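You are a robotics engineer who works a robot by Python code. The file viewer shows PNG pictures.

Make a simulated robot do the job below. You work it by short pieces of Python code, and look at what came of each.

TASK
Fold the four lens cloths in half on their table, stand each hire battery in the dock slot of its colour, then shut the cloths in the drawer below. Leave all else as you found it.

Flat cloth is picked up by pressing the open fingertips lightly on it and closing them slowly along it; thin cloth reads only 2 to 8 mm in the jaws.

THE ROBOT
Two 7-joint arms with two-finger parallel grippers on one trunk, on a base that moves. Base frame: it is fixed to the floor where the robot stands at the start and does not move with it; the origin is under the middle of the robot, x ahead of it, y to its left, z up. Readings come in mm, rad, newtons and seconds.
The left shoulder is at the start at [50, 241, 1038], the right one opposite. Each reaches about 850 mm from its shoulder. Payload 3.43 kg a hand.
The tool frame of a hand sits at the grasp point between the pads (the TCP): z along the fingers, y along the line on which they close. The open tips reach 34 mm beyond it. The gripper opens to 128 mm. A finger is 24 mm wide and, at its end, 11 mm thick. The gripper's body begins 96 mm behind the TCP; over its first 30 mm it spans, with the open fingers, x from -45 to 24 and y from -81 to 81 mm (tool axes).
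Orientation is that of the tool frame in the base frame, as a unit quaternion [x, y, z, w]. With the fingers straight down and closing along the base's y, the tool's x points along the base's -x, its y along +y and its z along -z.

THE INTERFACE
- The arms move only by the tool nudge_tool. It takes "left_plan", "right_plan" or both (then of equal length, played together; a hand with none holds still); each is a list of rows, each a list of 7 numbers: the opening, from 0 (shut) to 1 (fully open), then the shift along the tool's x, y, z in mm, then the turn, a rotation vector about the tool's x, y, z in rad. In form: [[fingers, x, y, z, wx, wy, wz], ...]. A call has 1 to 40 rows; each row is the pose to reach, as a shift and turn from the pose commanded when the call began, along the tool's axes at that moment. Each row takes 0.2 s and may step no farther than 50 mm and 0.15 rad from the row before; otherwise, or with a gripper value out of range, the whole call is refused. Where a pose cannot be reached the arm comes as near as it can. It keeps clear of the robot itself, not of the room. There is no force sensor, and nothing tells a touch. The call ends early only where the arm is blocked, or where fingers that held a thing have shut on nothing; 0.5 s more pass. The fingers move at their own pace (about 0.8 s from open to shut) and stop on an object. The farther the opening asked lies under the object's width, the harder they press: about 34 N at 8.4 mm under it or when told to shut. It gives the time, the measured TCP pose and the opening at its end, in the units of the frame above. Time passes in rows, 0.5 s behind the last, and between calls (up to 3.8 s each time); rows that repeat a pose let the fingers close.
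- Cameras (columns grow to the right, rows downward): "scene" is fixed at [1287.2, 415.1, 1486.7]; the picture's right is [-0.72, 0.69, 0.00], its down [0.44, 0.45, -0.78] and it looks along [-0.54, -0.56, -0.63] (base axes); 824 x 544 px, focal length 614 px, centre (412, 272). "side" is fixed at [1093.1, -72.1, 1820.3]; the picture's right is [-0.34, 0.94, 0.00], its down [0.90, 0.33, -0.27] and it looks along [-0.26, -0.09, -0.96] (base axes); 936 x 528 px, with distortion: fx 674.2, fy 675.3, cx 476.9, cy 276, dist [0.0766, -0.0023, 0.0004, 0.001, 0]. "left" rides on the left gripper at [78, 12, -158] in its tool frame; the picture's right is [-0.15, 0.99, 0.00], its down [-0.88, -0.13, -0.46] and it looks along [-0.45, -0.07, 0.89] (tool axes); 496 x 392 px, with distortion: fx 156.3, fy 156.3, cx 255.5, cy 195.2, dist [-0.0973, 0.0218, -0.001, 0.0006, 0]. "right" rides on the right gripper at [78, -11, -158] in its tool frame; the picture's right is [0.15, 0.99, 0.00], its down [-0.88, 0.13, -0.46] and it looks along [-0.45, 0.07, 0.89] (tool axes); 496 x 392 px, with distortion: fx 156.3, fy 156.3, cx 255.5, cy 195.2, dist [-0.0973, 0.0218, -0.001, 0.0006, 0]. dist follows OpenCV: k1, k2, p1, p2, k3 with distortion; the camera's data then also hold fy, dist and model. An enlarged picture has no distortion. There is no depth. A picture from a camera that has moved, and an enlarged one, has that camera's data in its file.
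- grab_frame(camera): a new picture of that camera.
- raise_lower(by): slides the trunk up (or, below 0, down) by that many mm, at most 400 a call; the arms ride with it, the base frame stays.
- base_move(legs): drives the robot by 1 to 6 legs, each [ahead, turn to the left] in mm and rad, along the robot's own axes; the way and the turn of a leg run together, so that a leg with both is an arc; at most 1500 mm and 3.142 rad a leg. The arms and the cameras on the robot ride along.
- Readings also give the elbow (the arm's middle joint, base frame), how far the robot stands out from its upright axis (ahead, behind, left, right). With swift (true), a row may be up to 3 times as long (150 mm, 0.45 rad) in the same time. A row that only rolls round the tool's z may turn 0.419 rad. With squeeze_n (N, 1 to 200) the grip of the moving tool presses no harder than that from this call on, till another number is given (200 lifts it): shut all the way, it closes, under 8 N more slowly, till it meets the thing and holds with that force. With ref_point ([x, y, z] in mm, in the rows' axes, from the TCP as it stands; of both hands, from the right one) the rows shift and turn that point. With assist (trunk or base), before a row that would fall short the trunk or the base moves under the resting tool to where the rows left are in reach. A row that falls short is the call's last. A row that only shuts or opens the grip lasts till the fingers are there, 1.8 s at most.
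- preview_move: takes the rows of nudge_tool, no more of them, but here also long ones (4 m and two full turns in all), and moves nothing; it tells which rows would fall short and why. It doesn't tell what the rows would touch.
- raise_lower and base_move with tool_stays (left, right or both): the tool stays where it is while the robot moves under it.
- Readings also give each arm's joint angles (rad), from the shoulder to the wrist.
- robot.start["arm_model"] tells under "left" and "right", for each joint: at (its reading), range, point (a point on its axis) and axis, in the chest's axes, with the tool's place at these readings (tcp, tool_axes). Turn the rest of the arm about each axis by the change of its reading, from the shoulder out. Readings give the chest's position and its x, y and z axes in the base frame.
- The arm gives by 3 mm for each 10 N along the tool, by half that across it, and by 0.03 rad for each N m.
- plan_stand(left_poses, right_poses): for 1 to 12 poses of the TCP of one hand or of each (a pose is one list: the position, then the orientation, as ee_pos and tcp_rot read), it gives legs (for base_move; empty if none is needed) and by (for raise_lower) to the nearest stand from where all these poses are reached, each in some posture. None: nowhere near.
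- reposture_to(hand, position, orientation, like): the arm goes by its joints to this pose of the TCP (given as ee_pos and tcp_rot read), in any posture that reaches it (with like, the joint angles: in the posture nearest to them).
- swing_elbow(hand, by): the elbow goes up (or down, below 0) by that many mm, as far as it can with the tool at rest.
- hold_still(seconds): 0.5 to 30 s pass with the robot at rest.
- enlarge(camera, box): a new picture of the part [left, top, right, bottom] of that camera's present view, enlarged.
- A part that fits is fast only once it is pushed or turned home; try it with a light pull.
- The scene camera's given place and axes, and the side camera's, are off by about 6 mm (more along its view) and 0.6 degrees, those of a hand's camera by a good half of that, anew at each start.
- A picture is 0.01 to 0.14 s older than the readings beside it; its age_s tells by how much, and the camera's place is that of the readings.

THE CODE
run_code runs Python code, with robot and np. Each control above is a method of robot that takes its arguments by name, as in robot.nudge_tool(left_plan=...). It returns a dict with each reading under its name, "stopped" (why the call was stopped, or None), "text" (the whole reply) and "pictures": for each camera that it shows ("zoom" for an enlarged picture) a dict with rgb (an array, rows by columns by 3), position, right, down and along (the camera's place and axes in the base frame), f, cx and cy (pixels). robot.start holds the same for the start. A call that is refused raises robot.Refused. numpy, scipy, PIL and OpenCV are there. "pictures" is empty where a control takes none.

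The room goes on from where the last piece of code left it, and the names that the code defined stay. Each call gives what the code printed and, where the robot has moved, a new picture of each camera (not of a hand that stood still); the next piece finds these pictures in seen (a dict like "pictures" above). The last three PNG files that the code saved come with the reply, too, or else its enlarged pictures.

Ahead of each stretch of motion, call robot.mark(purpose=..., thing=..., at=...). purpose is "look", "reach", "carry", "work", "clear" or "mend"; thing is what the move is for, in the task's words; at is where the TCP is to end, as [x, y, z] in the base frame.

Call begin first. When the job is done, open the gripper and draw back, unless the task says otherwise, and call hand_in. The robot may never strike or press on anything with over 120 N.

Request:
begin()

```text
The code runs in /workdir/runs/start0.
time_s: 0.0
left_ee_pos: [389.9, 205.4, 960.6]
left_tcp_rot: [-0.001, 1.0, 0.0, 0.0]
left_opening: 127.9
left_joint angles: [1.988, 0.857, -1.548, 1.946, 1.955, -1.778, 1.134]
left_elbow: [249.0, 462.0, 1127.0]
right_ee_pos: [494.2, -174.6, 869.8]
right_tcp_rot: [0.0, 1.0, 0.0, 0.0]
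right_opening: 127.9
right_joint angles: [1.655, 0.634, -1.478, 1.597, -1.497, 1.712, -2.169]
right_elbow: [311.0, -409.0, 1062.0]
trunk travel left (down, up): [-210.0, 191.0]
robot x, y, heading: [-0.2, -0.1, 0.002]
stands out: [540.0, 280.0, 520.0, 470.0]
chest position: [-0.0, 0.0, 1038.3]
chest axes: [[1.0, 0.0, 0.0], [0.0, 1.0, 0.0], [0.0, 0.0, 1.0]]
at 0 s; pictures: scene, right, left, side
```

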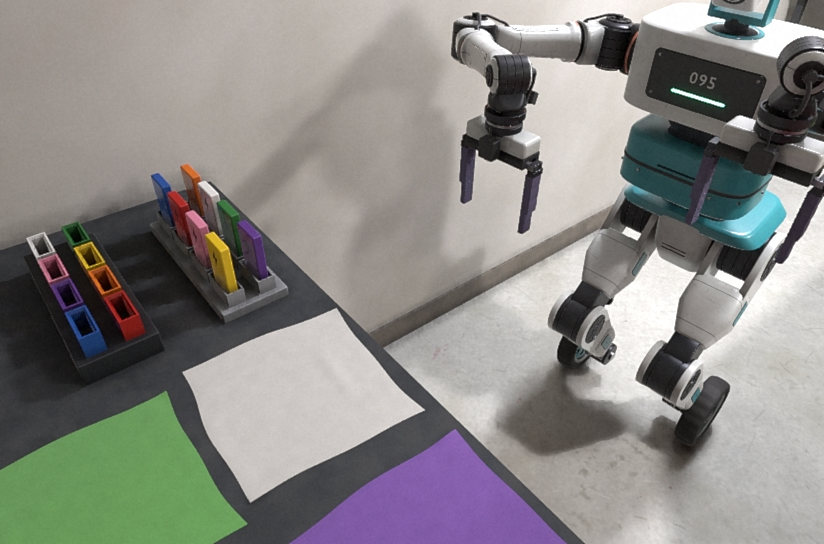

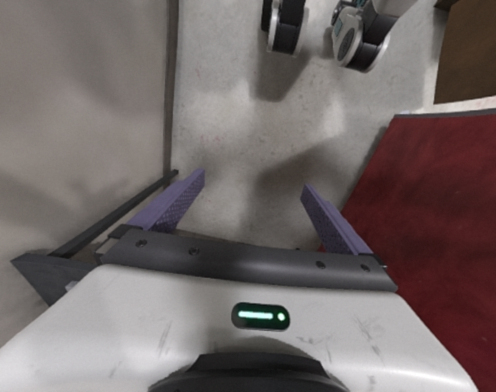

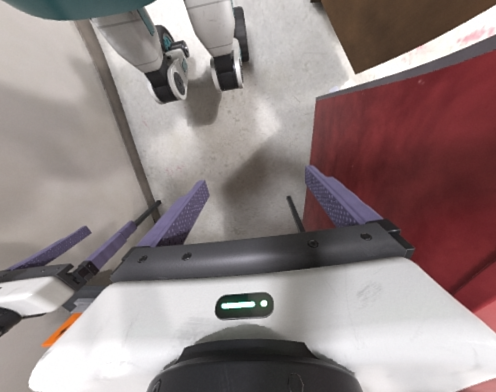

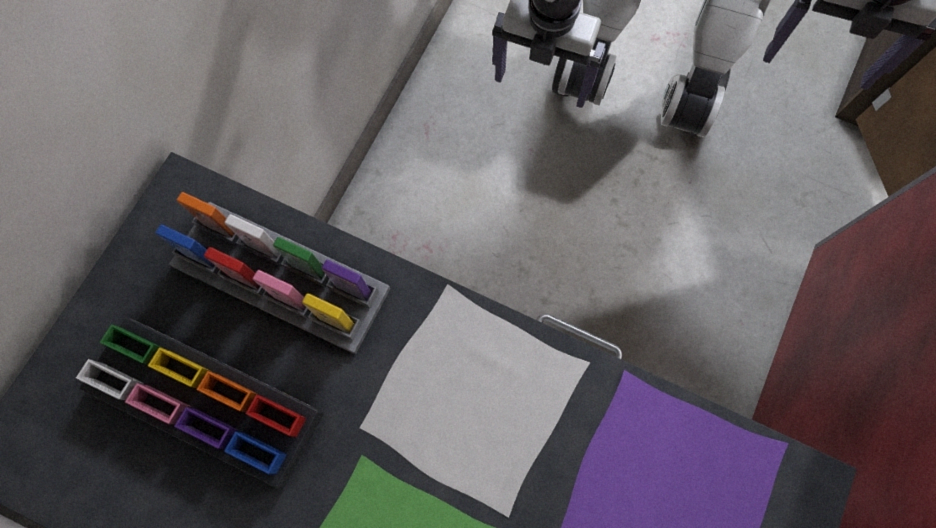

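```python
import json, os
s=robot.start
print(s.keys())
for k,v in s.items():
    if k not in('pictures','text'): print(k, v)
for c,p in s['pictures'].items():
    print(c,{k:(v if k!='rgb' else v.shape) for k,v in p.items()})
print(os.listdir('.'))
```

```text
dict_keys(['stopped', 'text', 'time_s', 'left_ee_pos', 'left_tcp_rot', 'left_opening', 'left_joint angles', 'left_elbow', 'right_ee_pos', 'right_tcp_rot', 'right_opening', 'right_joint angles', 'right_elbow', 'trunk travel left (down, up)', 'robot x, y, heading', 'stands out', 'chest position', 'chest axes', 'pictures', 'arm_model'])
stopped None
time_s 0.0
left_ee_pos [389.9, 205.4, 960.6]
left_tcp_rot [-0.001, 1.0, 0.0, 0.0]
left_opening 127.9
left_joint angles [1.988, 0.857, -1.548, 1.946, 1.955, -1.778, 1.134]
left_elbow [249.0, 462.0, 1127.0]
right_ee_pos [494.2, -174.6, 869.8]
right_tcp_rot [0.0, 1.0, 0.0, 0.0]
right_opening 127.9
right_joint angles [1.655, 0.634, -1.478, 1.597, -1.497, 1.712, -2.169]
right_elbow [311.0, -409.0, 1062.0]
trunk travel left (down, up) [-210.0, 191.0]
robot x, y, heading [-0.2, -0.1, 0.002]
stands out [540.0, 280.0, 520.0, 470.0]
chest position [-0.0, 0.0, 1038.3]
chest axes [[1.0, 0.0, 0.0], [0.0, 1.0, 0.0], [0.0, 0.0, 1.0]]
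arm_model {'left': {'at': [1.98776, 0.85626, -1.54758, 1.94587, 1.95494, -1.77849, 1.13499], 'range': [[-1.15192, 2.96706], [-0.40143, 2.56563], [-2.56563, 2.56563], [0.03491, 2.51327], [-2.86234, 2.86234], [-2.00713, 2.00713], [-3.00197, 3.00197]], 'point': [[50.0, 176.8, 0.0], [50.0, 241.2, 0.0], [105.7, 311.4, 24.7], [249.3, 462.2, 88.8], [305.2, 386.4, 116.0], [389.8, 205.6, 158.3], [389.8, 205.6, 103.3]], 'axis': [[0.0, -1.0, 0.0], [-0.405, 0.0, 0.9143], [-0.5991, -0.7554, -0.2654], [0.421, -0.0152, -0.907], [-0.4143, 0.8862, -0.2072], [-0.9059, -0.4235, -0.0001], [-0.0005, 0.0008, 1.0]], 'slides': [False, False, False, False, False, False, False], 'tcp': [389.9, 205.4, -77.7], 'tool_axes': [[-1.0, -0.0015, -0.0005], [-0.0015, 1.0, -0.0008], [0.0005, -0.0008, -1.0]]}, 'right': {'at': [1.65527, 0.63338, -1.47794, 1.59715, -1.49784, 1.71182, -2.16892], 'range': [[-1.15192, 2.96706], [-0.40143, 2.56563], [-2.56563, 2.56563], [0.03491, 2.51327], [-2.86234, 2.86234], [-2.00713, 2.00713], [-3.00197, 3.00197]], 'point': [[50.0, -176.7, 0.0], [50.0, -241.1, 0.0], [124.7, -296.2, 6.3], [310.6, -408.6, 23.9], [380.5, -341.5, 38.8], [494.3, -174.6, 67.4], [494.3, -174.6, 12.4]], 'axis': [[0.0, -1.0, 0.0], [0.0844, 0.0, -0.9964], [0.8032, -0.5918, 0.068], [-0.1387, -0.0747, 0.9875], [0.558, 0.8179, 0.1402], [-0.8261, 0.5635, 0.0004], [-0.0005, -0.0001, -1.0]], 'slides': [False, False, False, False, False, False, False], 'tcp': [494.2, -174.6, -168.6], 'tool_axes': [[-1.0, 0.0005, 0.0005], [0.0005, 1.0, -0.0001], [-0.0005, -0.0001, -1.0]]}}
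scene {'position': array([1287.2,  415.1, 1486.7]), 'right': array([-0.7192,  0.6948,  0.    ]), 'down': array([ 0.4389,  0.4543, -0.7753]), 'along': array([-0.5387, -0.5576, -0.6316]), 'f': 613.9, 'cx': 412.0, 'cy': 272.0, 'age_s': 0.042, 'rgb': (544, 824, 3)}
right {'position': array([ 417.1, -185.6, 1029.2]), 'right': array([-1.448e-01,  9.895e-01, -8.000e-04]), 'down': array([0.8802, 0.1292, 0.4567]), 'along': array([ 0.452 ,  0.0654, -0.8897]), 'f': 156.3, 'cx': 255.5, 'cy': 195.2, 'fy': 156.3, 'dist': array([-0.0973,  0.0218, -0.001 ,  0.0006,  0.    ]), 'model': 'radial', 'age_s': 0.032, 'rgb': (392, 496, 3)}
left {'position': array([ 313. ,  217.3, 1119.1]), 'right': array([ 0.1459,  0.9892, -0.001 ]), 'down': array([ 0.8796, -0.1293,  0.4578]), 'along': array([ 0.4527, -0.0678, -0.8891]), 'f': 156.3, 'cx': 255.5, 'cy': 195.2, 'fy': 156.3, 'dist': array([-0.0973,  0.0218, -0.001 ,  0.0006,  0.    ]), 'model': 'radial', 'age_s': 0.036, 'rgb': (392, 496, 3)}
side {'position': array([1093.1,  -72.1, 1820.3]), 'right': array([-0.3431,  0.9393,  0.    ]), 'down': array([ 0.9035,  0.33  , -0.2736]), 'along': array([-0.257 , -0.0939, -0.9618]), 'f': 674.2, 'cx': 476.9, 'cy': 276.0, 'fy': 675.3, 'dist': array([ 0.0766, -0.0023,  0.0004,  0.001 ,  0.    ]), 'model': 'radial', 'age_s': 0.096, 'rgb': (528, 936, 3)}
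['now.json', '.link', '.new', '.mark', '.shown', 'printed.txt', 'pics']
at 0 s; pictures: none, as the robot has not moved
```

```python
import cv2
from PIL import Image
from scipy.spatial.transform import Rotation as Rot
np.set_printoptions(precision=1,suppress=True,linewidth=160)
def K_of(p):
    return np.array([[p['f'],0,p['cx']],[0,p.get('fy',p['f']),p['cy']],[0,0,1.]])
def ray(p,uv):
    uv=np.array(uv,float).reshape(-1,1,2)
    d=p.get('dist',None)
    if d is None: d=np.zeros(5)
    n=cv2.undistortPointsIter(uv,K_of(p),np.array(d,float),None,None,(cv2.TERM_CRITERIA_COUNT|cv2.TERM_CRITERIA_EPS,100,1e-10)).reshape(-1,2)
    r=n[:,:1]*np.array(p['right'])+n[:,1:]*np.array(p['down'])+np.array(p['along'])
    return r/np.linalg.norm(r,axis=1,keepdims=True)
def onz(p,uv,z):
    r=ray(p,uv); o=np.array(p['position'])
    q=o+r*((z-o[2])/r[:,2:3])
    return q if len(q)>1 else q[0]
def proj(p,X):
    X=np.array(X,float).reshape(-1,3)-np.array(p['position'])
    c=np.stack([X@np.array(p['right']),X@np.array(p['down']),X@np.array(p['along'])],1)
    d=p.get('dist',None)
    if d is None: d=np.zeros(5)
    uv,_=cv2.projectPoints(c,np.zeros(3),np.zeros(3),K_of(p),np.array(d,float))
    uv=uv.reshape(-1,2)
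    return uv if len(uv)>1 else uv[0]
def tri(*obs):
    A=np.zeros((3,3));b=np.zeros(3);L=[]
    for p,uv in obs:
        r=ray(p,uv)[0];o=np.array(p['position']);M=np.eye(3)-np.outer(r,r);A+=M;b+=M@o;L.append((M,o))
    X=np.linalg.solve(A,b)
    return X,[round(float(np.linalg.norm(M@(X-o))),1) for M,o in L]
def save(p,name):
    Image.fromarray(p['rgb'] if isinstance(p,dict) else p).save(name)
def zoom(cam,box,name=None):
    r=robot.enlarge(camera=cam,box=box); p=r['pictures']['zoom']
    if name: save(p,name)
    return p
P0=robot.start['pictures']
z1=zoom('scene',[140,150,300,330],'z1.png')
z2=zoom('side',[145,170,405,365],'z2.png')
z3=zoom('side',[65,305,335,500],'z3.png')
for z in (z1,z2,z3): print({k:(v if k!='rgb' else v.shape) for k,v in z.items()})
```

```text
{'position': array([1287.2,  415.1, 1486.7]), 'right': array([-0.7,  0.7,  0. ]), 'down': array([ 0.4,  0.5, -0.8]), 'along': array([-0.5, -0.6, -0.6]), 'f': 1855.3, 'cx': 992.3, 'cy': 368.7, 'age_s': 0.042, 'rgb': (544, 824, 3)}
{'position': array([1093.1,  -72.1, 1820.3]), 'right': array([-0.3,  0.9,  0. ]), 'down': array([ 0.9,  0.3, -0.3]), 'along': array([-0.3, -0.1, -1. ]), 'f': 1824.4, 'cx': 1006.8, 'cy': 285.6, 'age_s': 0.096, 'rgb': (526, 936, 3)}
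{'position': array([1093.1,  -72.1, 1820.3]), 'right': array([-0.3,  0.9,  0. ]), 'down': array([ 0.9,  0.3, -0.3]), 'along': array([-0.3, -0.1, -1. ]), 'f': 1837.1, 'cx': 1206.5, 'cy': -76.8, 'age_s': 0.096, 'rgb': (526, 936, 3)}
at 0 s; pictures: z1.png, z2.png, z3.png
```

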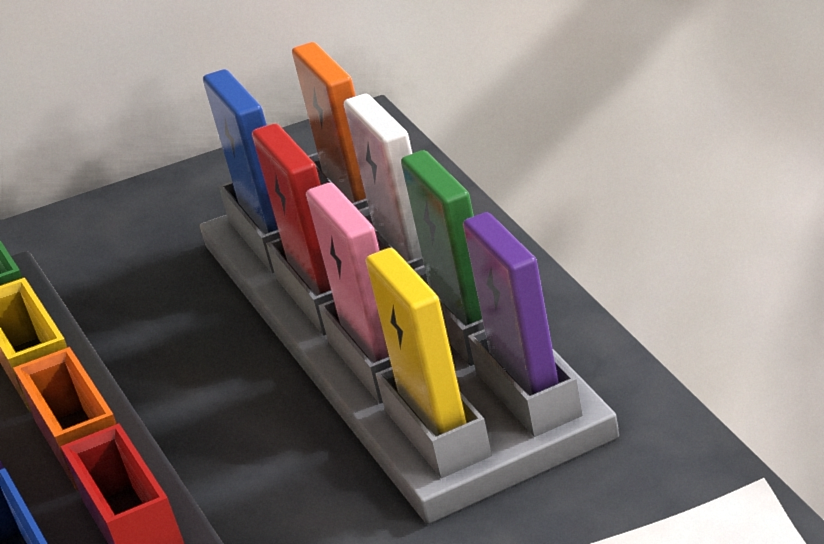

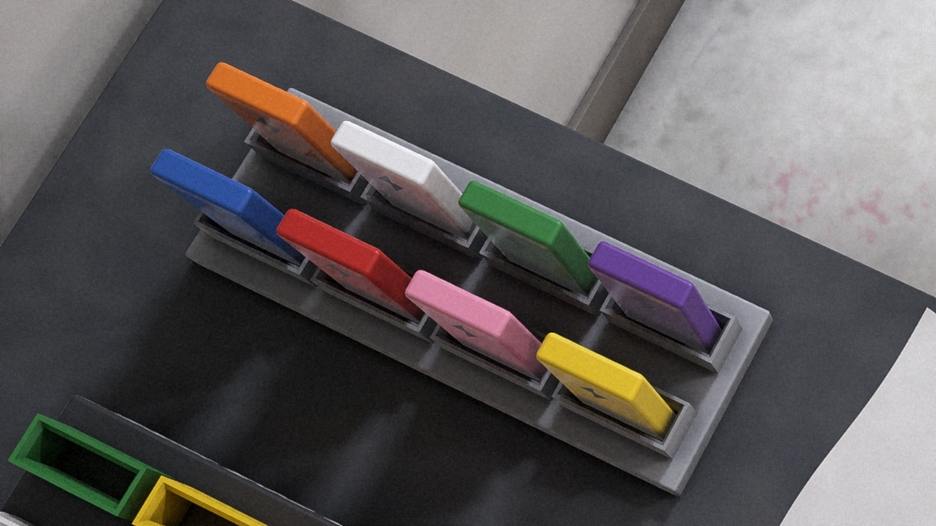

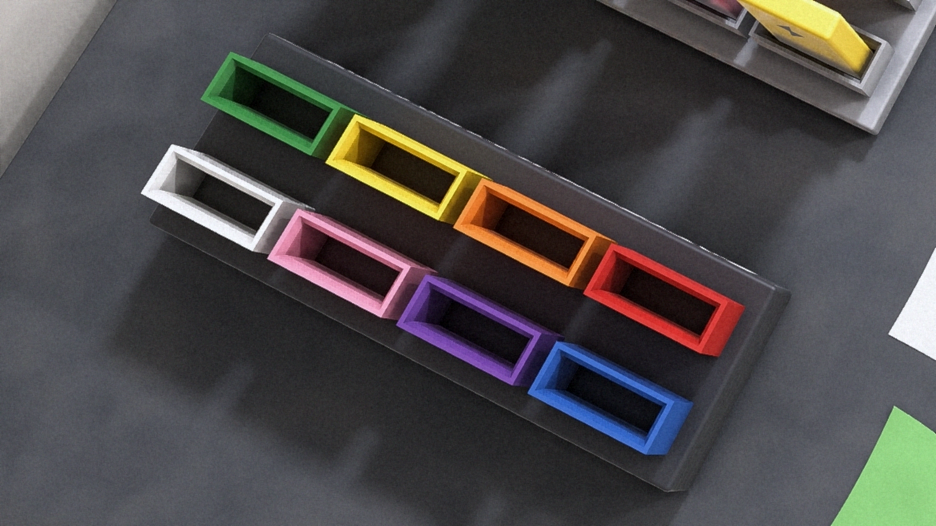

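```python
sc,sd=P0['scene'],P0['side']
pairs={'w_a':((338,309),(448,284)),'w_b':((424.5,410),(589,362)),'w_c':((251,501),(509,517)),'w_d':((183,372),(360,428)),
'p_a':((456,429),(624,370)),'g_a':((166,391),(362,456)),'tabcorner':((219,181),(171,152))}
for k,(a,b) in pairs.items():
    print(k,tri((sc,a),(sd,b)))
z4=zoom('scene',[15,210,185,390],'z4.png')
z5=zoom('side',[500,280,700,400],'z5.png')
z6=zoom('side',[700,360,936,528],'z6.png')
```

```text
w_a (array([ 849.2, -212. ,  792.9]), [2.8, 2.8])
w_b (array([889.6,  33.5, 787.8]), [3.3, 3.3])
w_c (array([1142.7,   -9.4,  798.2]), [5.5, 5.5])
w_d (array([1102.3, -255.2,  800.7]), [5.2, 5.2])
p_a (array([882.6,  86.9, 789. ]), [2.8, 2.8])
g_a (array([1137.6, -236.6,  803.3]), [5.3, 5.3])
tabcorner (array([ 788.5, -712.4,  797.2]), [5.6, 5.6])
at 0 s; pictures: z4.png, z5.png, z6.png
```

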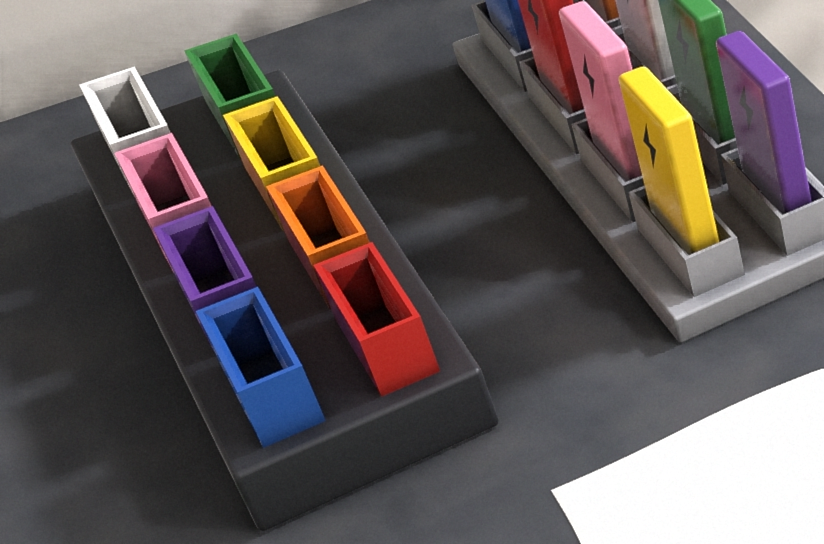

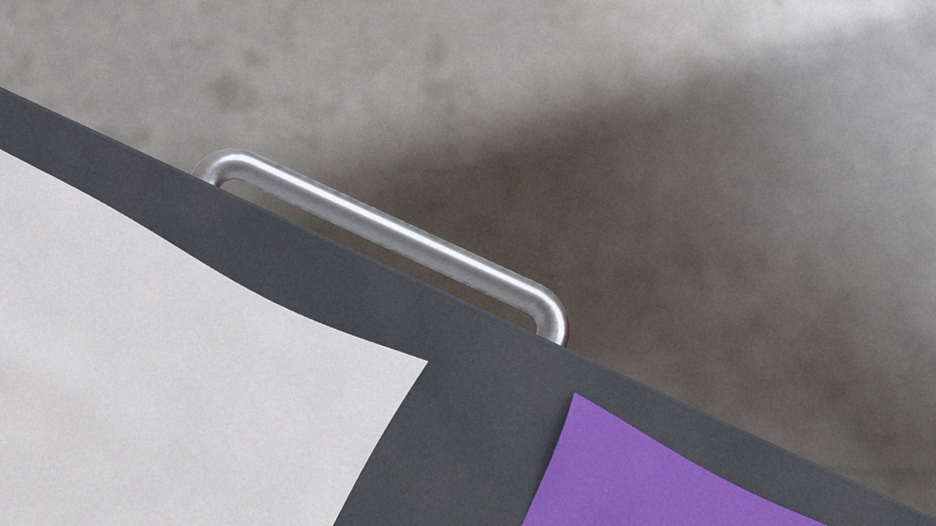

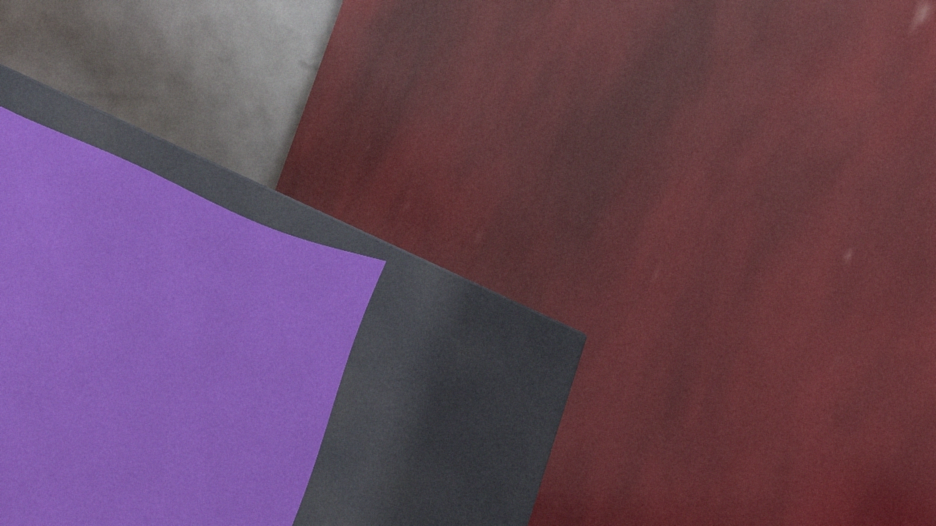

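```python
for n,uv in {'FR':(171,152),'FL':(855.5,466),'left edge':(841,528),'right edge':(0,398),'rback':(2,513),'rback2':(30,527)}.items():
    print(n,onz(sd,uv,795))
print('cloth purple',onz(sd,[(624,370),(787.5,441.5),(758,527),(562,527)],795))
print('green',onz(sc,[(166,391),(247,523),(0,469),(215,543)],795))
za=zoom('scene',[440,110,580,250],'z1.png')
zb=zoom('scene',[670,120,824,280],'z2.png')
zc=zoom('side',[470,0,640,120],'z3.png')
zd=zoom('side',[750,0,936,120])
```

```text
FR [ 793. -716.  795.]
FL [898.  430.7 795. ]
left edge [986.9 427.3 795. ]
right edge [1229.9 -760.8  795. ]
rback [1364.8 -673.7  795. ]
rback2 [1368.8 -629.   795. ]
cloth purple [[ 881.4   87.4  795. ]
 [ 898.6  335.9  795. ]
 [1026.7  322.3  795. ]
 [1124.    67.2  795. ]]
green [[1140.9 -246.6  795. ]
 [1166.2    7.8  795. ]
 [1353.8 -274.8  795. ]
 [1206.1    3.1  795. ]]
at 0 s; pictures: z1.png, z2.png, z3.png
```

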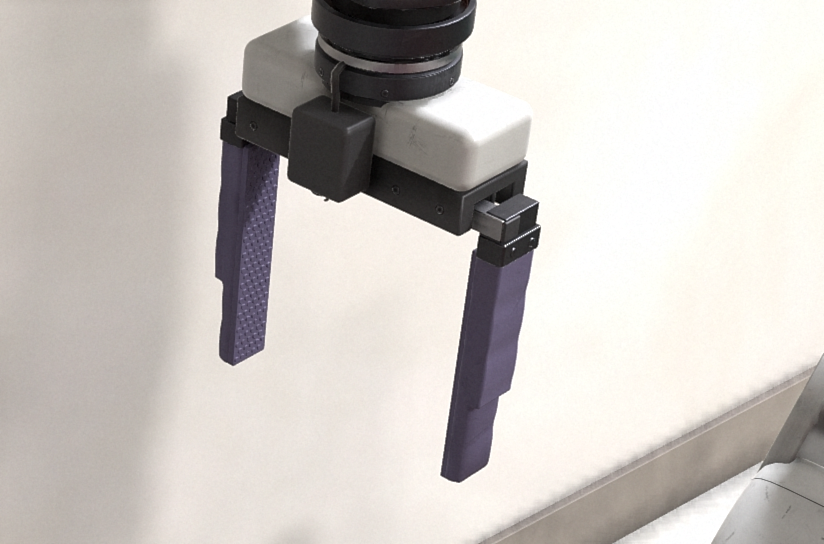

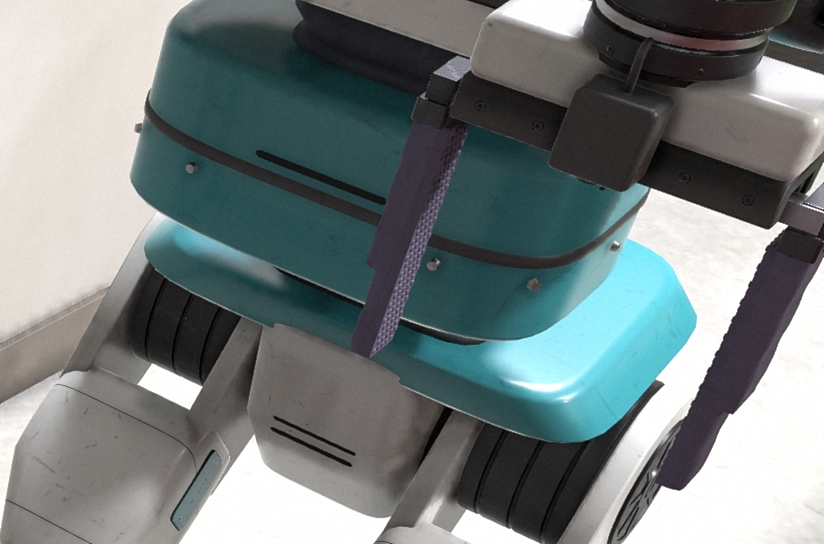

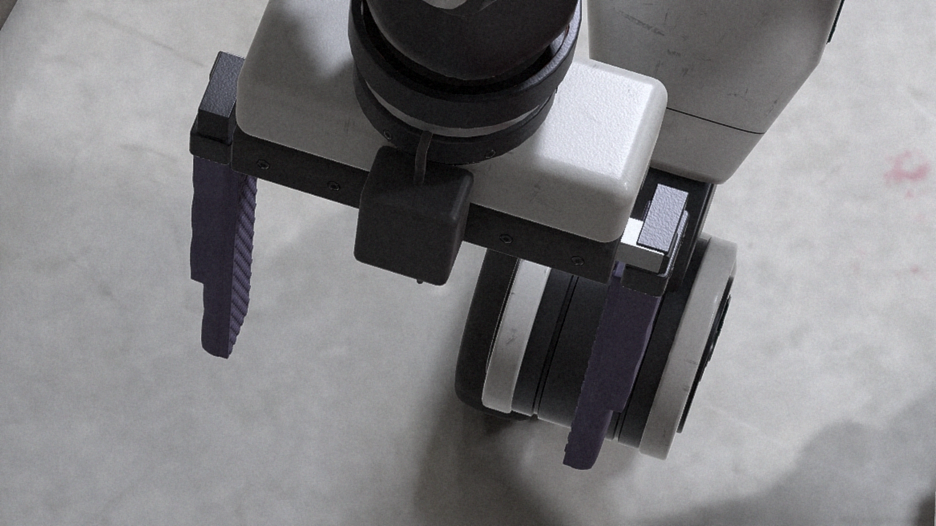

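```python
def finger_boxes(pos,quat,opening):
    R=Rot.from_quat(quat).as_matrix(); out=[]
    for sgn in(-1,1):
        pts=[]
        for z in(34,-10):
            for x,y in((-12,0),(12,0),(12,11),(-12,11)):
                pts.append(np.array(pos)+R@np.array([x,sgn*(opening/2+y),z]))
        out.append(np.array(pts))
    return out
def draw_box(img,p,pts,col=(0,255,0),s=1):
    uv=proj(p,pts)*s
    for i,j in[(0,1),(1,2),(2,3),(3,0),(4,5),(5,6),(6,7),(7,4),(0,4),(1,5),(2,6),(3,7)]:
        cv2.line(img,tuple((uv[i]*16).astype(int)),tuple((uv[j]*16).astype(int)),col,1,cv2.LINE_AA,4)
s=robot.start
def tipzoom(cam,X,half=30):
    p=P0[cam]; uv=proj(p,X); H,W=p['rgb'].shape[:2]
    hw=W/12;hh=H/12
    l=np.clip(uv[0]-hw,0,W-2*hw); t=np.clip(uv[1]-hh,0,H-2*hh)
    return zoom(cam,[int(l),int(t),int(l+2*hw),int(t+2*hh)])
TZ={}
tiles={'scene':[],'side':[]}
for cam in('scene','side'):
    for h in('right','left'):
        for i,b in enumerate(finger_boxes(s[h+'_ee_pos'],s[h+'_tcp_rot'],127.9)):
            z=tipzoom(cam,b[:4].mean(0)); TZ[cam,h,i]=(z,b)
            img=np.clip(z['rgb'].astype(float)*1.5,0,255).astype(np.uint8)
            uv=proj(z,b[:4].mean(0)); x0=int(uv[0])-60;y0=int(uv[1])-70
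            crop=cv2.resize(img[y0:y0+120,x0:x0+120],None,fx=3,fy=3,interpolation=cv2.INTER_CUBIC)
            zz=dict(z);zz['f']=z['f']*3;zz['cx']=(z['cx']-x0+0.5)*3-0.5;zz['cy']=(z['cy']-y0+0.5)*3-0.5; zz['rgb']=crop.copy()
            TZ[cam,h,i]=(zz,b)
            draw_box(crop,zz,b); tiles[cam].append(crop)
            print(cam,h,i,proj(zz,b[:4]).round(0).tolist())
save(np.vstack([np.hstack(tiles['scene']),np.hstack(tiles['side'])]),'z1.png')
```

```text
scene right 0 [[145.0, 274.0], [292.0, 191.0], [217.0, 153.0], [70.0, 235.0]]
scene right 1 [[68.0, 238.0], [213.0, 144.0], [298.0, 188.0], [153.0, 283.0]]
scene left 0 [[177.0, 291.0], [303.0, 185.0], [187.0, 136.0], [60.0, 241.0]]
scene left 1 [[56.0, 246.0], [171.0, 124.0], [306.0, 182.0], [193.0, 305.0]]
side right 0 [[194.0, 340.0], [281.0, 122.0], [168.0, 86.0], [81.0, 303.0]]
side right 1 [[84.0, 306.0], [165.0, 84.0], [280.0, 121.0], [200.0, 343.0]]
side left 0 [[215.0, 349.0], [281.0, 114.0], [153.0, 75.0], [87.0, 310.0]]
side left 1 [[87.0, 313.0], [145.0, 72.0], [276.0, 112.0], [219.0, 354.0]]
at 0 s; pictures: z1.png
```

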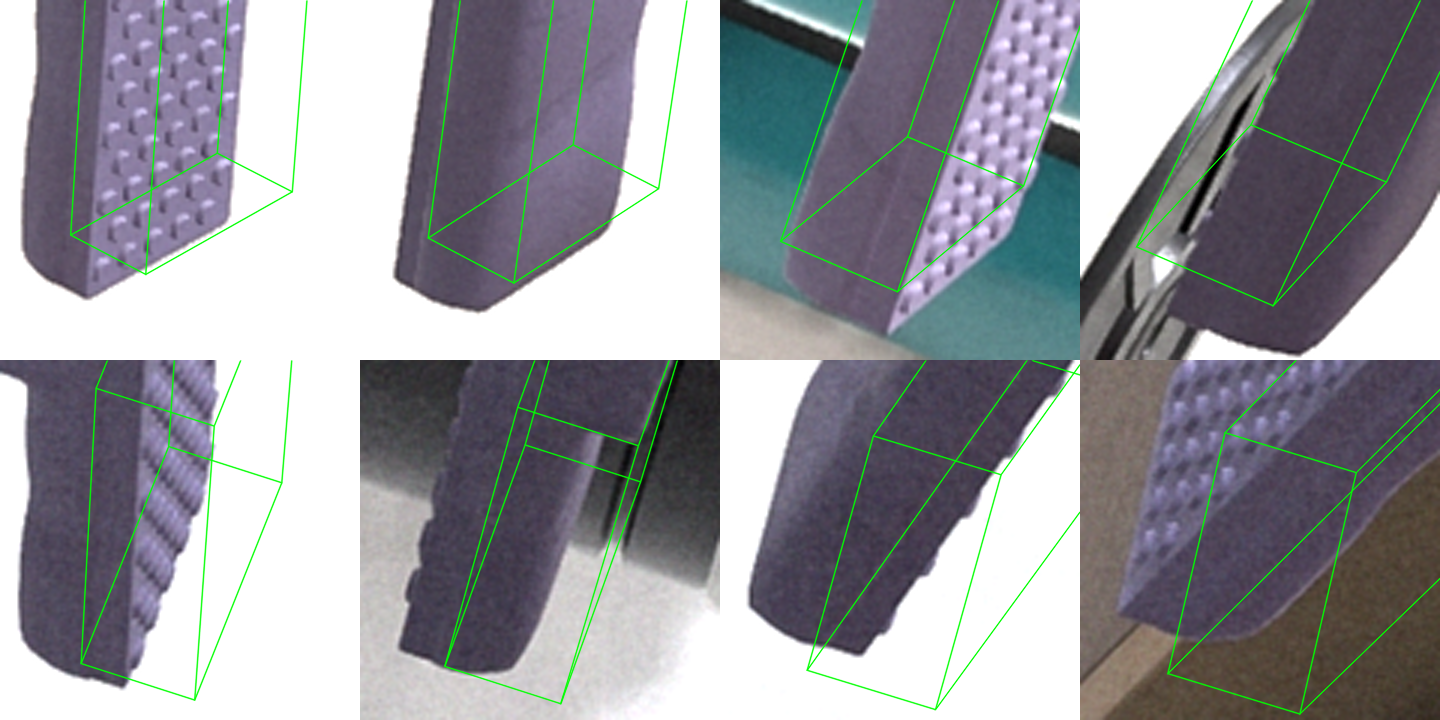

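```python
from scipy.optimize import least_squares
def ortho(p):
    M=np.stack([p['right'],p['down'],p['along']],1).astype(float)
    U,_,V=np.linalg.svd(M); return U@V
def corr(p,c):
    q=dict(p); M=Rot.from_rotvec(c[3:6]).as_matrix()@ortho(p)
    q['right'],q['down'],q['along']=M.T; q['position']=np.array(p['position'])+c[:3]
    return q
tipobs={('scene','right',0):(88,298),('scene','right',1):(34,277),('scene','left',0):(168,335),('scene','left',1):(88,316),
('side','right',0):(124,328),('side','right',1):(39,288),('side','left',0):(143,296),('side','left',1):(38,252)}
# close-ups of the sharp corners on the table
def tile(cam,uv,n=40,k=4,base=None):
    p=P0[cam]; H,W=p['rgb'].shape[:2]; hw=W/12;hh=H/12
    l=np.clip(uv[0]-hw,0,W-2*hw); t=np.clip(uv[1]-hh,0,H-2*hh)
    z=zoom(cam,[int(l),int(t),int(l+2*hw),int(t+2*hh)])
    X=np.array(p['position'])+1000*ray(p,uv)[0]
    return crop(z,proj(z,X),n,k)
def crop(z,c,n=40,k=4,m=None):
    m=m or n
    x0=int(round(c[0]))-n;y0=int(round(c[1]))-m
    M=np.array([[k,0,(-x0+0.5)*k-0.5],[0,k,(-y0+0.5)*k-0.5]],float)
    img=cv2.warpAffine(z['rgb'],M,(int(2*n*k),int(2*m*k)),flags=cv2.INTER_CUBIC)
    zz=dict(z);zz['f']=z['f']*k
    if 'fy' in z: zz['fy']=z['fy']*k
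    zz['cx']=z['cx']*k+M[0,2];zz['cy']=z['cy']*k+M[1,2];zz['rgb']=img
    return zz
T={}
rows=[[],[]]
for k,(a,b) in pairs.items():
    T[k]=(tile('scene',a,25,4),tile('side',b,25,4))
    for i in(0,1): rows[i].append(T[k][i]['rgb'])
save(np.vstack([np.hstack(r) for r in rows]),'z1.png')
print(list(pairs))
```

```text
['w_a', 'w_b', 'w_c', 'w_d', 'p_a', 'g_a', 'tabcorner']
at 0 s; pictures: z1.png
```

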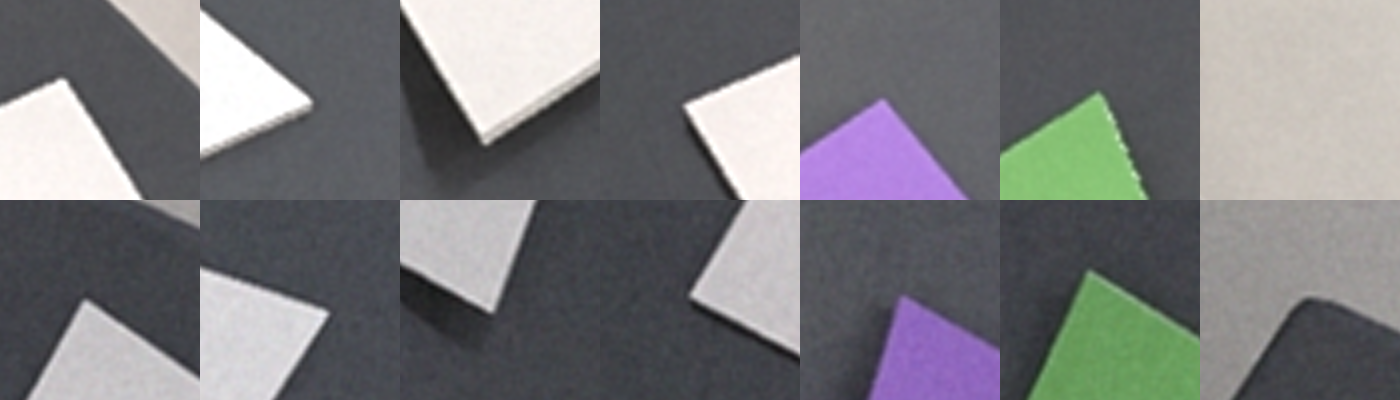

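```python
cl={'w_a':((64,78),(85,99)),'w_b':((114,101),(130,112)),'w_c':((84,136),(94,114)),'w_d':((83,104),(89,96)),'p_a':((83,98),(102,94)),'g_a':((100,92),(88,69))}
# slot outer top corners, order: near-right(-x,-y), near-left(-x,+y), far-left, far-right
S_side={'green':[(231,52),(342,108),(311,155),(201,98)],'yellow':[(354,114),(468,171),(438,220),(325,162)],'orange':[(484,179),(597,235),(567,286),(454,227)],'red':[(612,243),(730,301),(701,353),(583,292)],
'white':[(172,144),(283,201),(251,251),(141,193)],'pink':[(298,209),(411,267),(381,317),(267,258)],'purple':[(427,275),(542,334),(512,385),(397,324)],'blue':[(557,341),(675,401),(645,454),(527,392)]}
S_sc={'green':[(237,34),(272,90),(221,106),(186,49)],'yellow':[(278,97),(318,157),(262,177),(223,115)],'orange':[(322,166),(366,234),(309,254),(265,186)],'red':[(373,242),(420,316),(360,339),(314,265)],
'white':[(134,67),(167,126),(112,145),(80,84)],'pink':[(170,135),(206,199),(150,218),(115,153)],'purple':[(212,207),(252,278),(193,301),(153,228)],'blue':[(257,288),(302,365),(240,389),(196,311)]}
slot_ij={'green':(0,0),'yellow':(0,1),'orange':(0,2),'red':(0,3),'white':(1,0),'pink':(1,1),'purple':(1,2),'blue':(1,3)}
def Rz(a): return np.array([[np.cos(a),-np.sin(a),0],[np.sin(a),np.cos(a),0],[0,0,1]])
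def slot_c(d,name):
    i,j=slot_ij[name]
    return d[:3]+Rz(d[3])@np.array([(i-.5)*d[4],(j-1.5)*d[5],0])
def slot_corners(d,name,w=None,l=None,dz=0):
    w=w or d[6]; l=l or d[7]
    return slot_c(d,name)+np.array([[-w/2,-l/2,dz],[-w/2,l/2,dz],[w/2,l/2,dz],[w/2,-l/2,dz]])@Rz(d[3]).T
def rres(p,uv,X):
    r=ray(p,uv); v=np.atleast_2d(X)-p['position']
    return np.cross(r,v).ravel()
def res(x):
    C={'scene':x[:6],'side':x[6:12]}; d=x[12:20]; r=[]
    for c in C.values(): r+= [c[:3]/np.array([4,4,4.]),c[3:]/0.007]
    for (cam,h,i),uv in tipobs.items():
        zz,b=TZ[cam,h,i]; X=b[0]+np.array([0,(-1,1)[i]*x[20],0])
        r.append(rres(corr(zz,C[cam]),uv,X)/0.7)
    r.append([x[20]/1.0])
    for n in slot_ij:
        X=slot_corners(d,n)
        r.append(rres(corr(z3,C['side']),S_side[n],X)/0.8); r.append(rres(corr(z4,C['scene']),S_sc[n],X)/0.8)
    for k,(n,(a,b)) in enumerate(cl.items()):
        X=x[21+3*k:24+3*k]
        r.append(rres(corr(T[n][0],C['scene']),a,X)/0.3); r.append(rres(corr(T[n][1],C['side']),b,X)/0.3)
    return np.concatenate(r)
x0=np.concatenate([np.zeros(12),[1150,-480,860,-0.1,60,77,32,70],[0.5]]+[tri((sc,pairs[n][0]),(sd,pairs[n][1]))[0] for n in cl])
f=least_squares(res,x0,x_scale='jac')
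x=f.x; np.set_printoptions(precision=3)
print(f.cost,len(f.fun)); print(x[:6],x[6:12]); print('dock',x[12:20],x[20]); print(x[21:].reshape(-1,3))
print(f.fun[12:36].round(1))
cov=np.linalg.inv(f.jac.T@f.jac); print(np.sqrt(np.diag(cov))[:24])
CAL={'scene':x[:6].copy(),'side':x[6:12].copy()}; dock=x[12:20].copy()
```

```text
25.950974518388776 265
[-7.038 -8.129 -9.147  0.002  0.008 -0.003] [-0.025  1.737  0.339 -0.001 -0.001 -0.008]
dock [1134.486 -474.242  878.234   -0.102   54.105   76.843   27.526   67.967] 0.9093374469732941
[[ 848.657 -207.755  801.756]
 [ 890.988   38.277  801.453]
 [1139.424   -7.564  804.287]
 [1097.04  -253.337  802.651]
 [ 884.562   88.633  802.232]
 [1130.698 -235.688  804.548]]
[ 0.4 -0.1 -0.4  0.3 -0.1 -0.3 -0.2 -0.1  0.3 -0.4  0.4  0.6  0.2  0.7 -0.2 -0.1  0.3  0.  -0.2 -0.3  0.1 -0.2 -0.6 -0.1]
[2.047 1.981 2.23  0.001 0.003 0.002 2.576 2.844 1.833 0.002 0.003 0.002 1.057 1.84  2.394 0.002 0.249 0.28  0.214 0.345 0.26  0.775 0.904 1.558]
at 0 s; pictures: none, as the robot has not moved
```

```python
def C(p,cam): return corr(p,CAL[cam])
scc,sdc=C(sc,'scene'),C(sd,'side')
def topview(p,z,xr,yr,s=1.0,grid=100,frame=None):
    # picture up = +x, picture left = +y
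    xs=np.arange(xr[1],xr[0],-1/s); ys=np.arange(yr[1],yr[0],-1/s)
    X,Y=np.meshgrid(xs,ys,indexing='ij'); Pw=np.stack([X,Y,np.full_like(X,z)],-1).reshape(-1,3)
    if frame is not None: Pw=frame(Pw)
    Q=Pw-p['position']; c=np.stack([Q@p['right'],Q@p['down'],Q@p['along']],1)
    xn=c[:,0]/c[:,2]; yn=c[:,1]/c[:,2]; d=p.get('dist',np.zeros(5)); r2=xn**2+yn**2
    g=1+d[0]*r2+d[1]*r2**2+d[4]*r2**3
    xd=xn*g+2*d[2]*xn*yn+d[3]*(r2+2*xn**2); yd=yn*g+d[2]*(r2+2*yn**2)+2*d[3]*xn*yn
    u=p['f']*xd+p['cx']; v=p.get('fy',p['f'])*yd+p['cy']; bad=(c[:,2]<=0)|(r2>9); u[bad]=-9
    img=cv2.remap(p['rgb'],u.reshape(X.shape).astype(np.float32),v.reshape(X.shape).astype(np.float32),cv2.INTER_CUBIC)
    if grid:
        ov=img.copy()
        for gx in range(int(np.ceil(xr[0]/grid))*grid,int(xr[1])+1,grid):
            r=int(round((xr[1]-gx)*s)); cv2.line(ov,(0,r),(img.shape[1],r),(0,255,255),1); cv2.putText(img,str(gx),(2,r-2),0,0.4,(255,255,0),1); cv2.putText(ov,str(gx),(2,r-2),0,0.4,(255,255,0),1)
        for gy in range(int(np.ceil(yr[0]/grid))*grid,int(yr[1])+1,grid):
            r=int(round((yr[1]-gy)*s)); cv2.line(ov,(r,0),(r,img.shape[0]),(0,255,255),1); cv2.putText(img,str(gy),(r+2,12),0,0.4,(255,255,0),1); cv2.putText(ov,str(gy),(r+2,12),0,0.4,(255,255,0),1)
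        img=cv2.addWeighted(img,0.7,ov,0.3,0)
    return img
for n,uv in {'FR':(171,152),'FL':(855.5,466),'left edge':(841,528),'right edge':(0,398),'rback':(2,513),'rback2':(30,527)}.items():
    print(n,onz(sdc,uv,800))
print(onz(scc,[(290,253),(583,543)],800))
print('wall foot',onz(scc,[(385,346),(610,225)],0), onz(sdc,[(328,222),(452,3)],0))
print('rug',onz(sdc,[(815,245),(935,168),(752,417)],0),'box',onz(sdc,[(858,125),(888,198),(838,118)],0))
save(np.vstack([topview(sdc,801,(750,1500),(-850,550),0.8),topview(scc,801,(750,1500),(-850,550),0.8)]),'z1.png')
save(np.hstack([topview(sdc,0,(-600,1100),(-1000,1200),0.35,200),topview(P0['left'],0,(-600,1100),(-1000,1200),0.35,200)]),'z2.png')
```

```text
FR [ 790.349 -709.967  800.   ]
FL [903.625 430.485 800.   ]
left edge [992.05 426.47 800.  ]
right edge [1225.084 -758.121  800.   ]
rback [1360.084 -672.379  800.   ]
rback2 [1364.391 -627.868  800.   ]
[[ 815.253 -384.211  800.   ]
 [ 893.909  295.053  800.   ]]
wall foot [[ 337.668 -678.338    0.   ]
 [-829.583 -544.544    0.   ]] [[ 598.967 -701.267    0.   ]
 [-201.931 -617.488   -0.   ]]
rug [[ 205.995  611.377    0.   ]
 [-127.987  869.133    0.   ]
 [ 725.508  558.042    0.   ]] box [[-195.049  644.948    0.   ]
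 [   3.293  767.692    0.   ]
 [-199.534  587.322    0.   ]]
at 0 s; pictures: z1.png, z2.png
```

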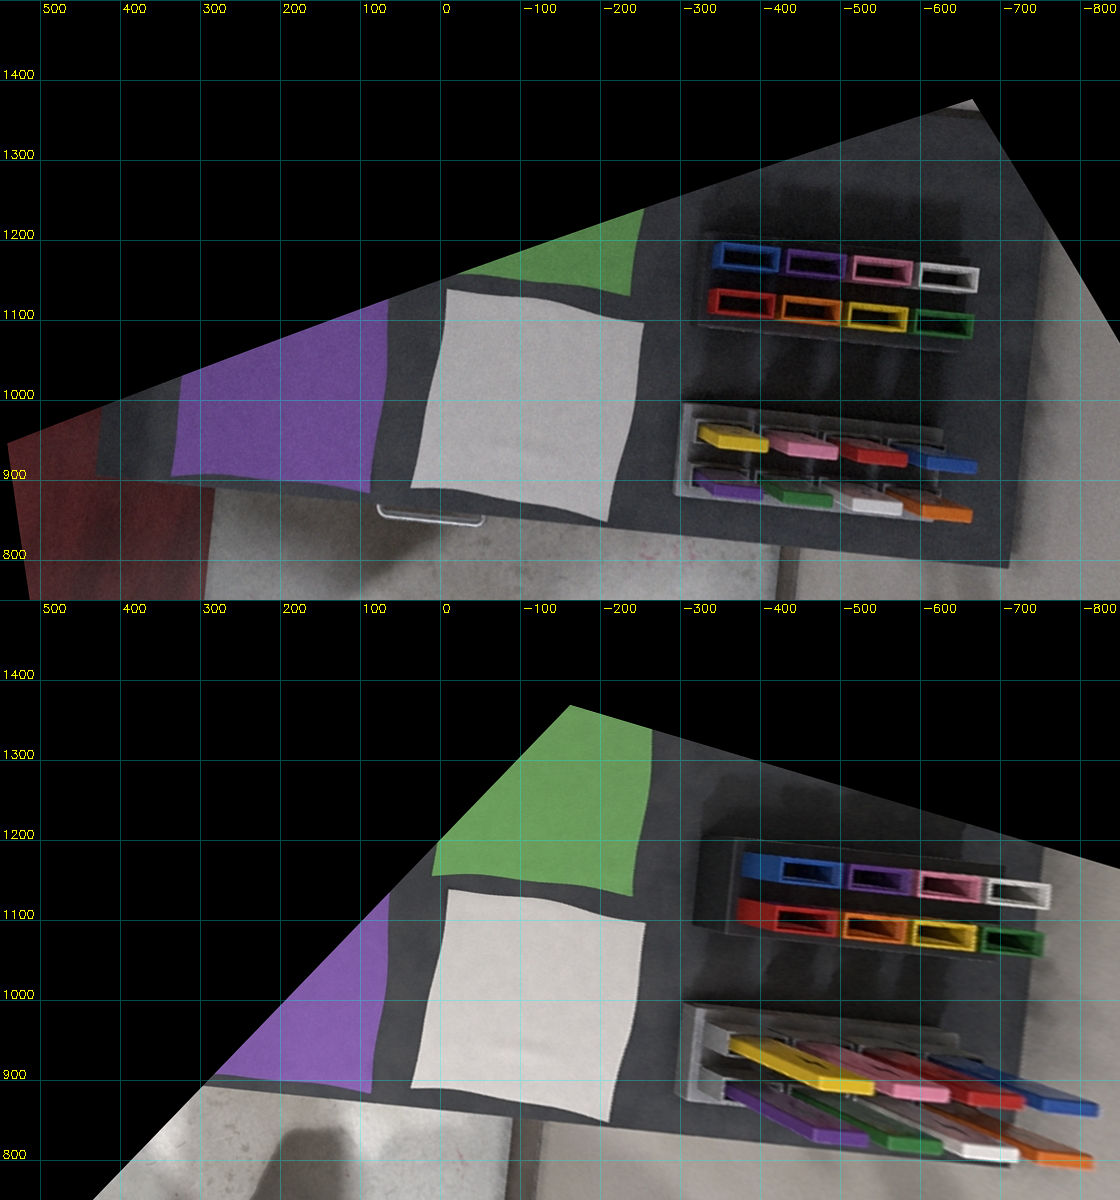

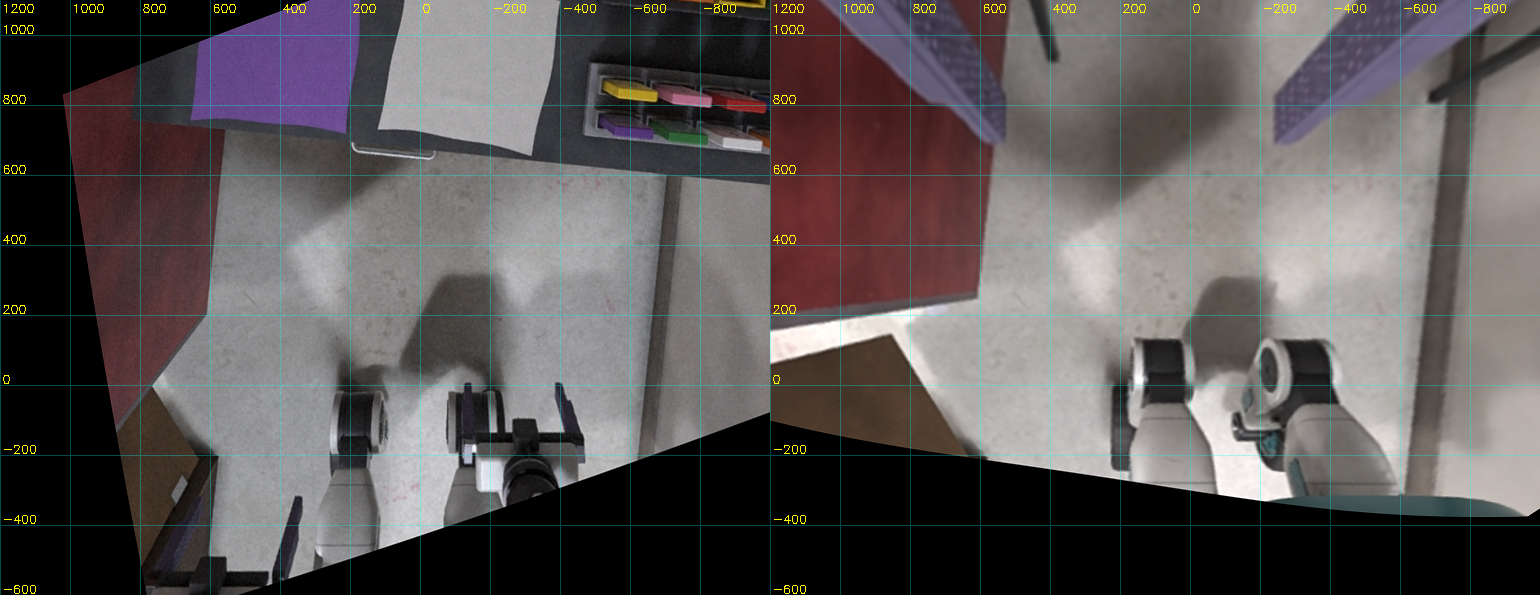

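```python
zr=zoom('scene',[540,0,824,230],'z1.png')
zl=zoom('scene',[530,190,800,460],'z2.png')
zs=zoom('side',[530,0,800,150],'z3.png')
r=robot.preview_move(right_plan=[[1,-100,0,-50,0,0,0]])
print(r['text']); print(r.keys())
```

```text
every row is in reach
dict_keys(['stopped', 'text', 'every row is in reach', 'pictures'])
at 0 s; pictures: scene, side, z1.png, z2.png, z3.png
```

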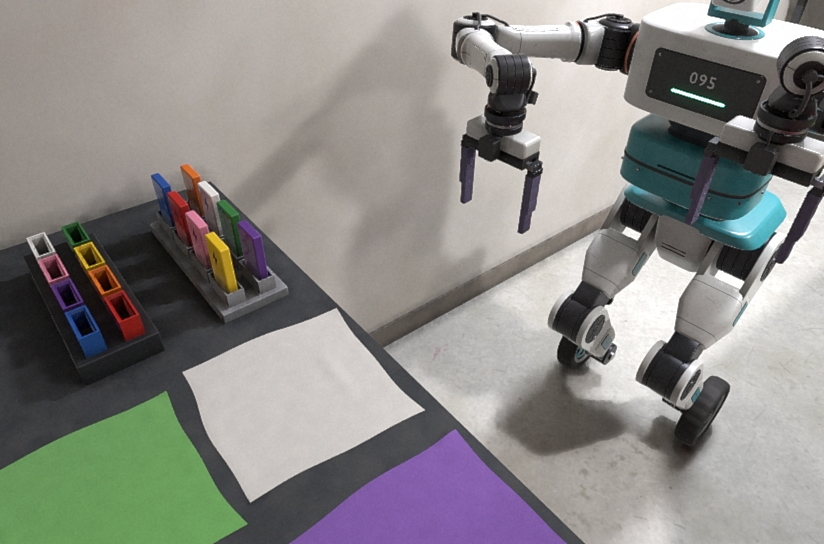

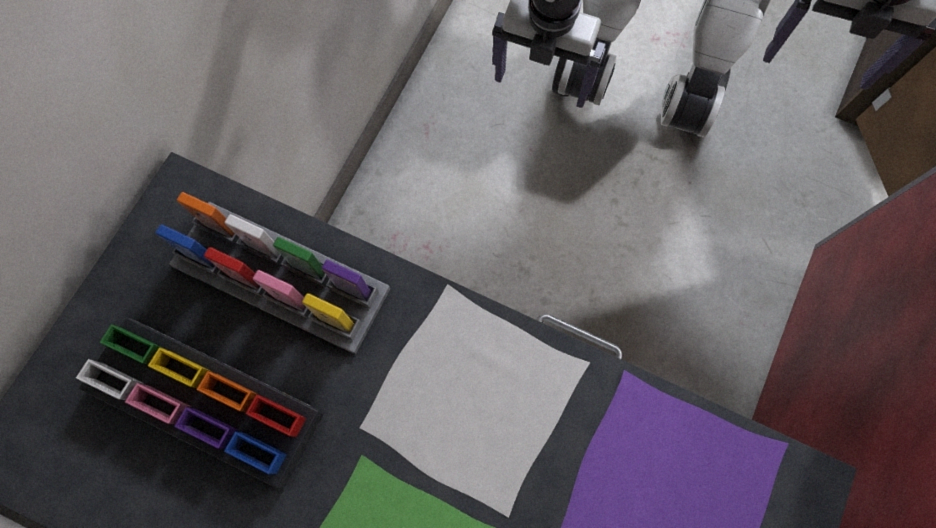

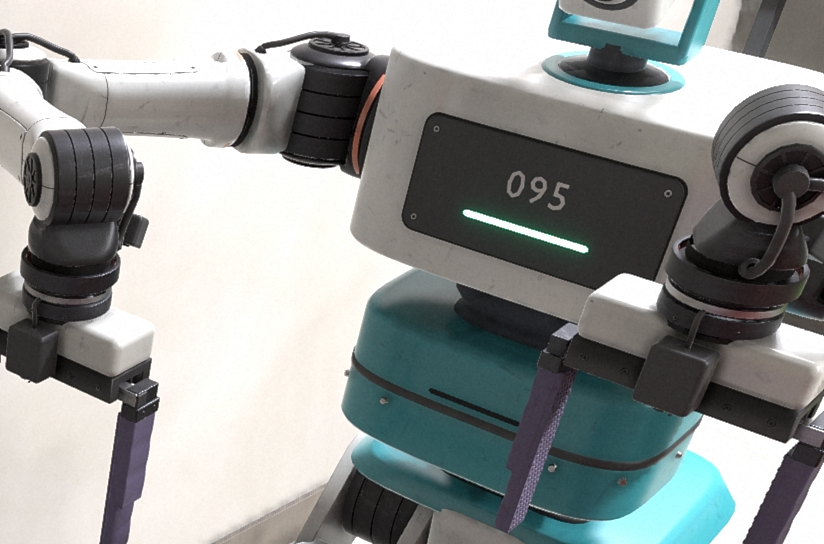

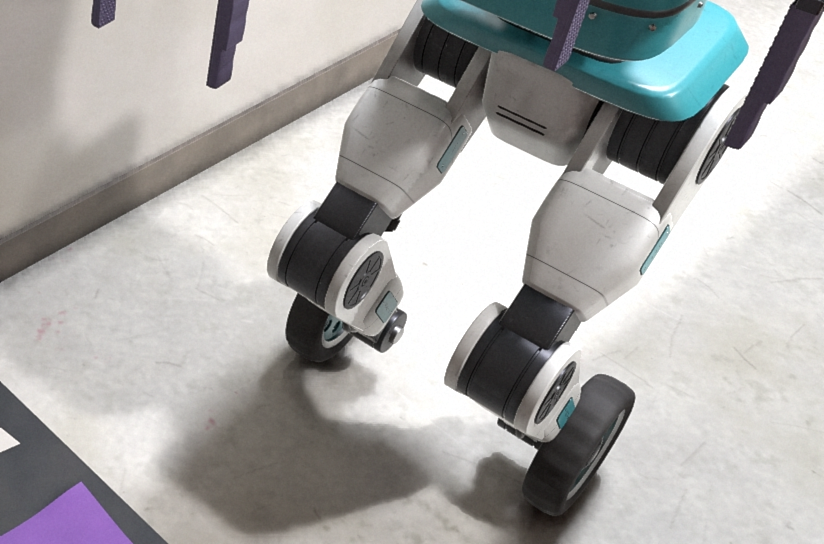

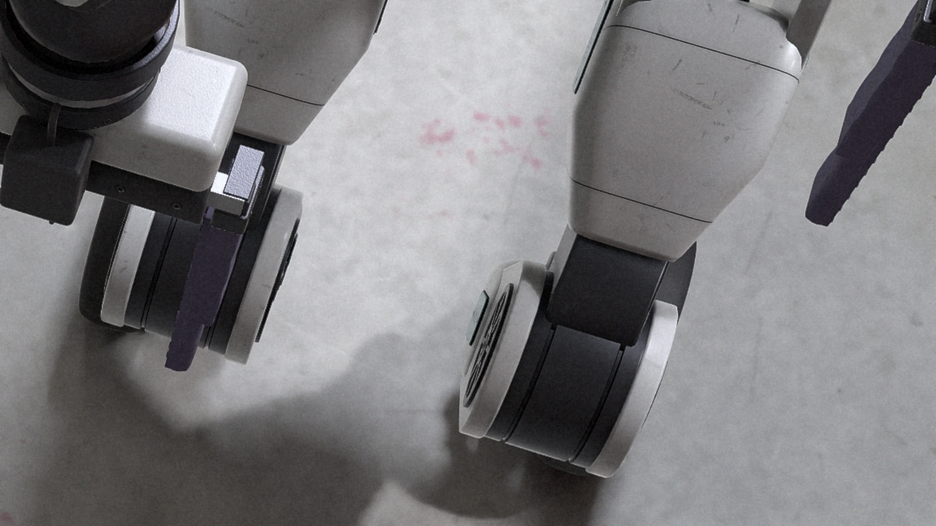

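```python
np.set_printoptions(precision=1)
zrc,zlc=C(zr,'scene'),C(zl,'scene')
def sym(p,a,b):
    ra,rb=ray(p,a)[0],ray(p,b)[0];o=p['position'];m=np.array([1,-1,1.])
    A=np.stack([ra,-rb*m],1); t=np.linalg.lstsq(A,o*m-o,rcond=None)[0]
    return o+t[0]*ra,(o+t[1]*rb)
print('screen screws',sym(zrc,(437,129),(668,194)))
print('rivets',sym(zrc,(384,401),(552,467)))
print('rivets2',sym(zrc,(347,373),(622,482)))
print('knee hub',sym(zlc,(364,279),(480,340)), tri((zlc,(557,392)),(C(zs,'side'),(655,385))))
print('knee inner hub R',tri((zlc,(364,279)),(C(zs,'side'),(283,283))))
print('hip plate',sym(zlc,(422,5),(672,105)))
print('wheel bottoms',onz(zlc,[(318,362),(553,515)],0))
def onx(p,uv,x,ax=0):
    r=ray(p,uv);o=p['position']; return o+r*((x-o[ax])/r[:,ax:ax+1])
print('waist lower rim at x=100',onx(zrc,[(345,415),(450,472),(590,518),(450,270)],100))
print('chest lower rim at x=130',onx(zrc,[(352,240),(450,278),(580,315)],130))
```

```text
screen screws (array([ 147.3,  -90.3, 1076.1]), array([ 147.3,   90.3, 1075.9]))
rivets (array([140.1, -77.2, 835.5]), array([139.6,  77.2, 836.5]))
rivets2 (array([ 118.8, -127.2,  835.9]), array([118.9, 127.2, 835.8]))
knee hub (array([130.7, -79.7, 362.3]), array([125.6,  79.8, 367.5])) (array([136.3, 186.7, 372.2]), [3.9, 3.9])
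knee inner hub R (array([148.8, -71.2, 381. ]), [1.0, 1.0])
hip plate (array([  14. , -148.6,  694.2]), array([ 10.2, 148.7, 700.4]))
wheel bottoms [[ -26.4 -183.7    0. ]
 [ -24.   212.2    0. ]]
waist lower rim at x=100 [[ 100.  -127.7  784.2]
 [ 100.   -16.6  771.6]
 [ 100.   109.6  783. ]
 [ 100.   -68.1  950.3]]
chest lower rim at x=130 [[ 130.  -147.   961.1]
 [ 130.   -54.2  957.2]
 [ 130.    55.   962.7]]
at 0 s; pictures: none, as the robot has not moved
```

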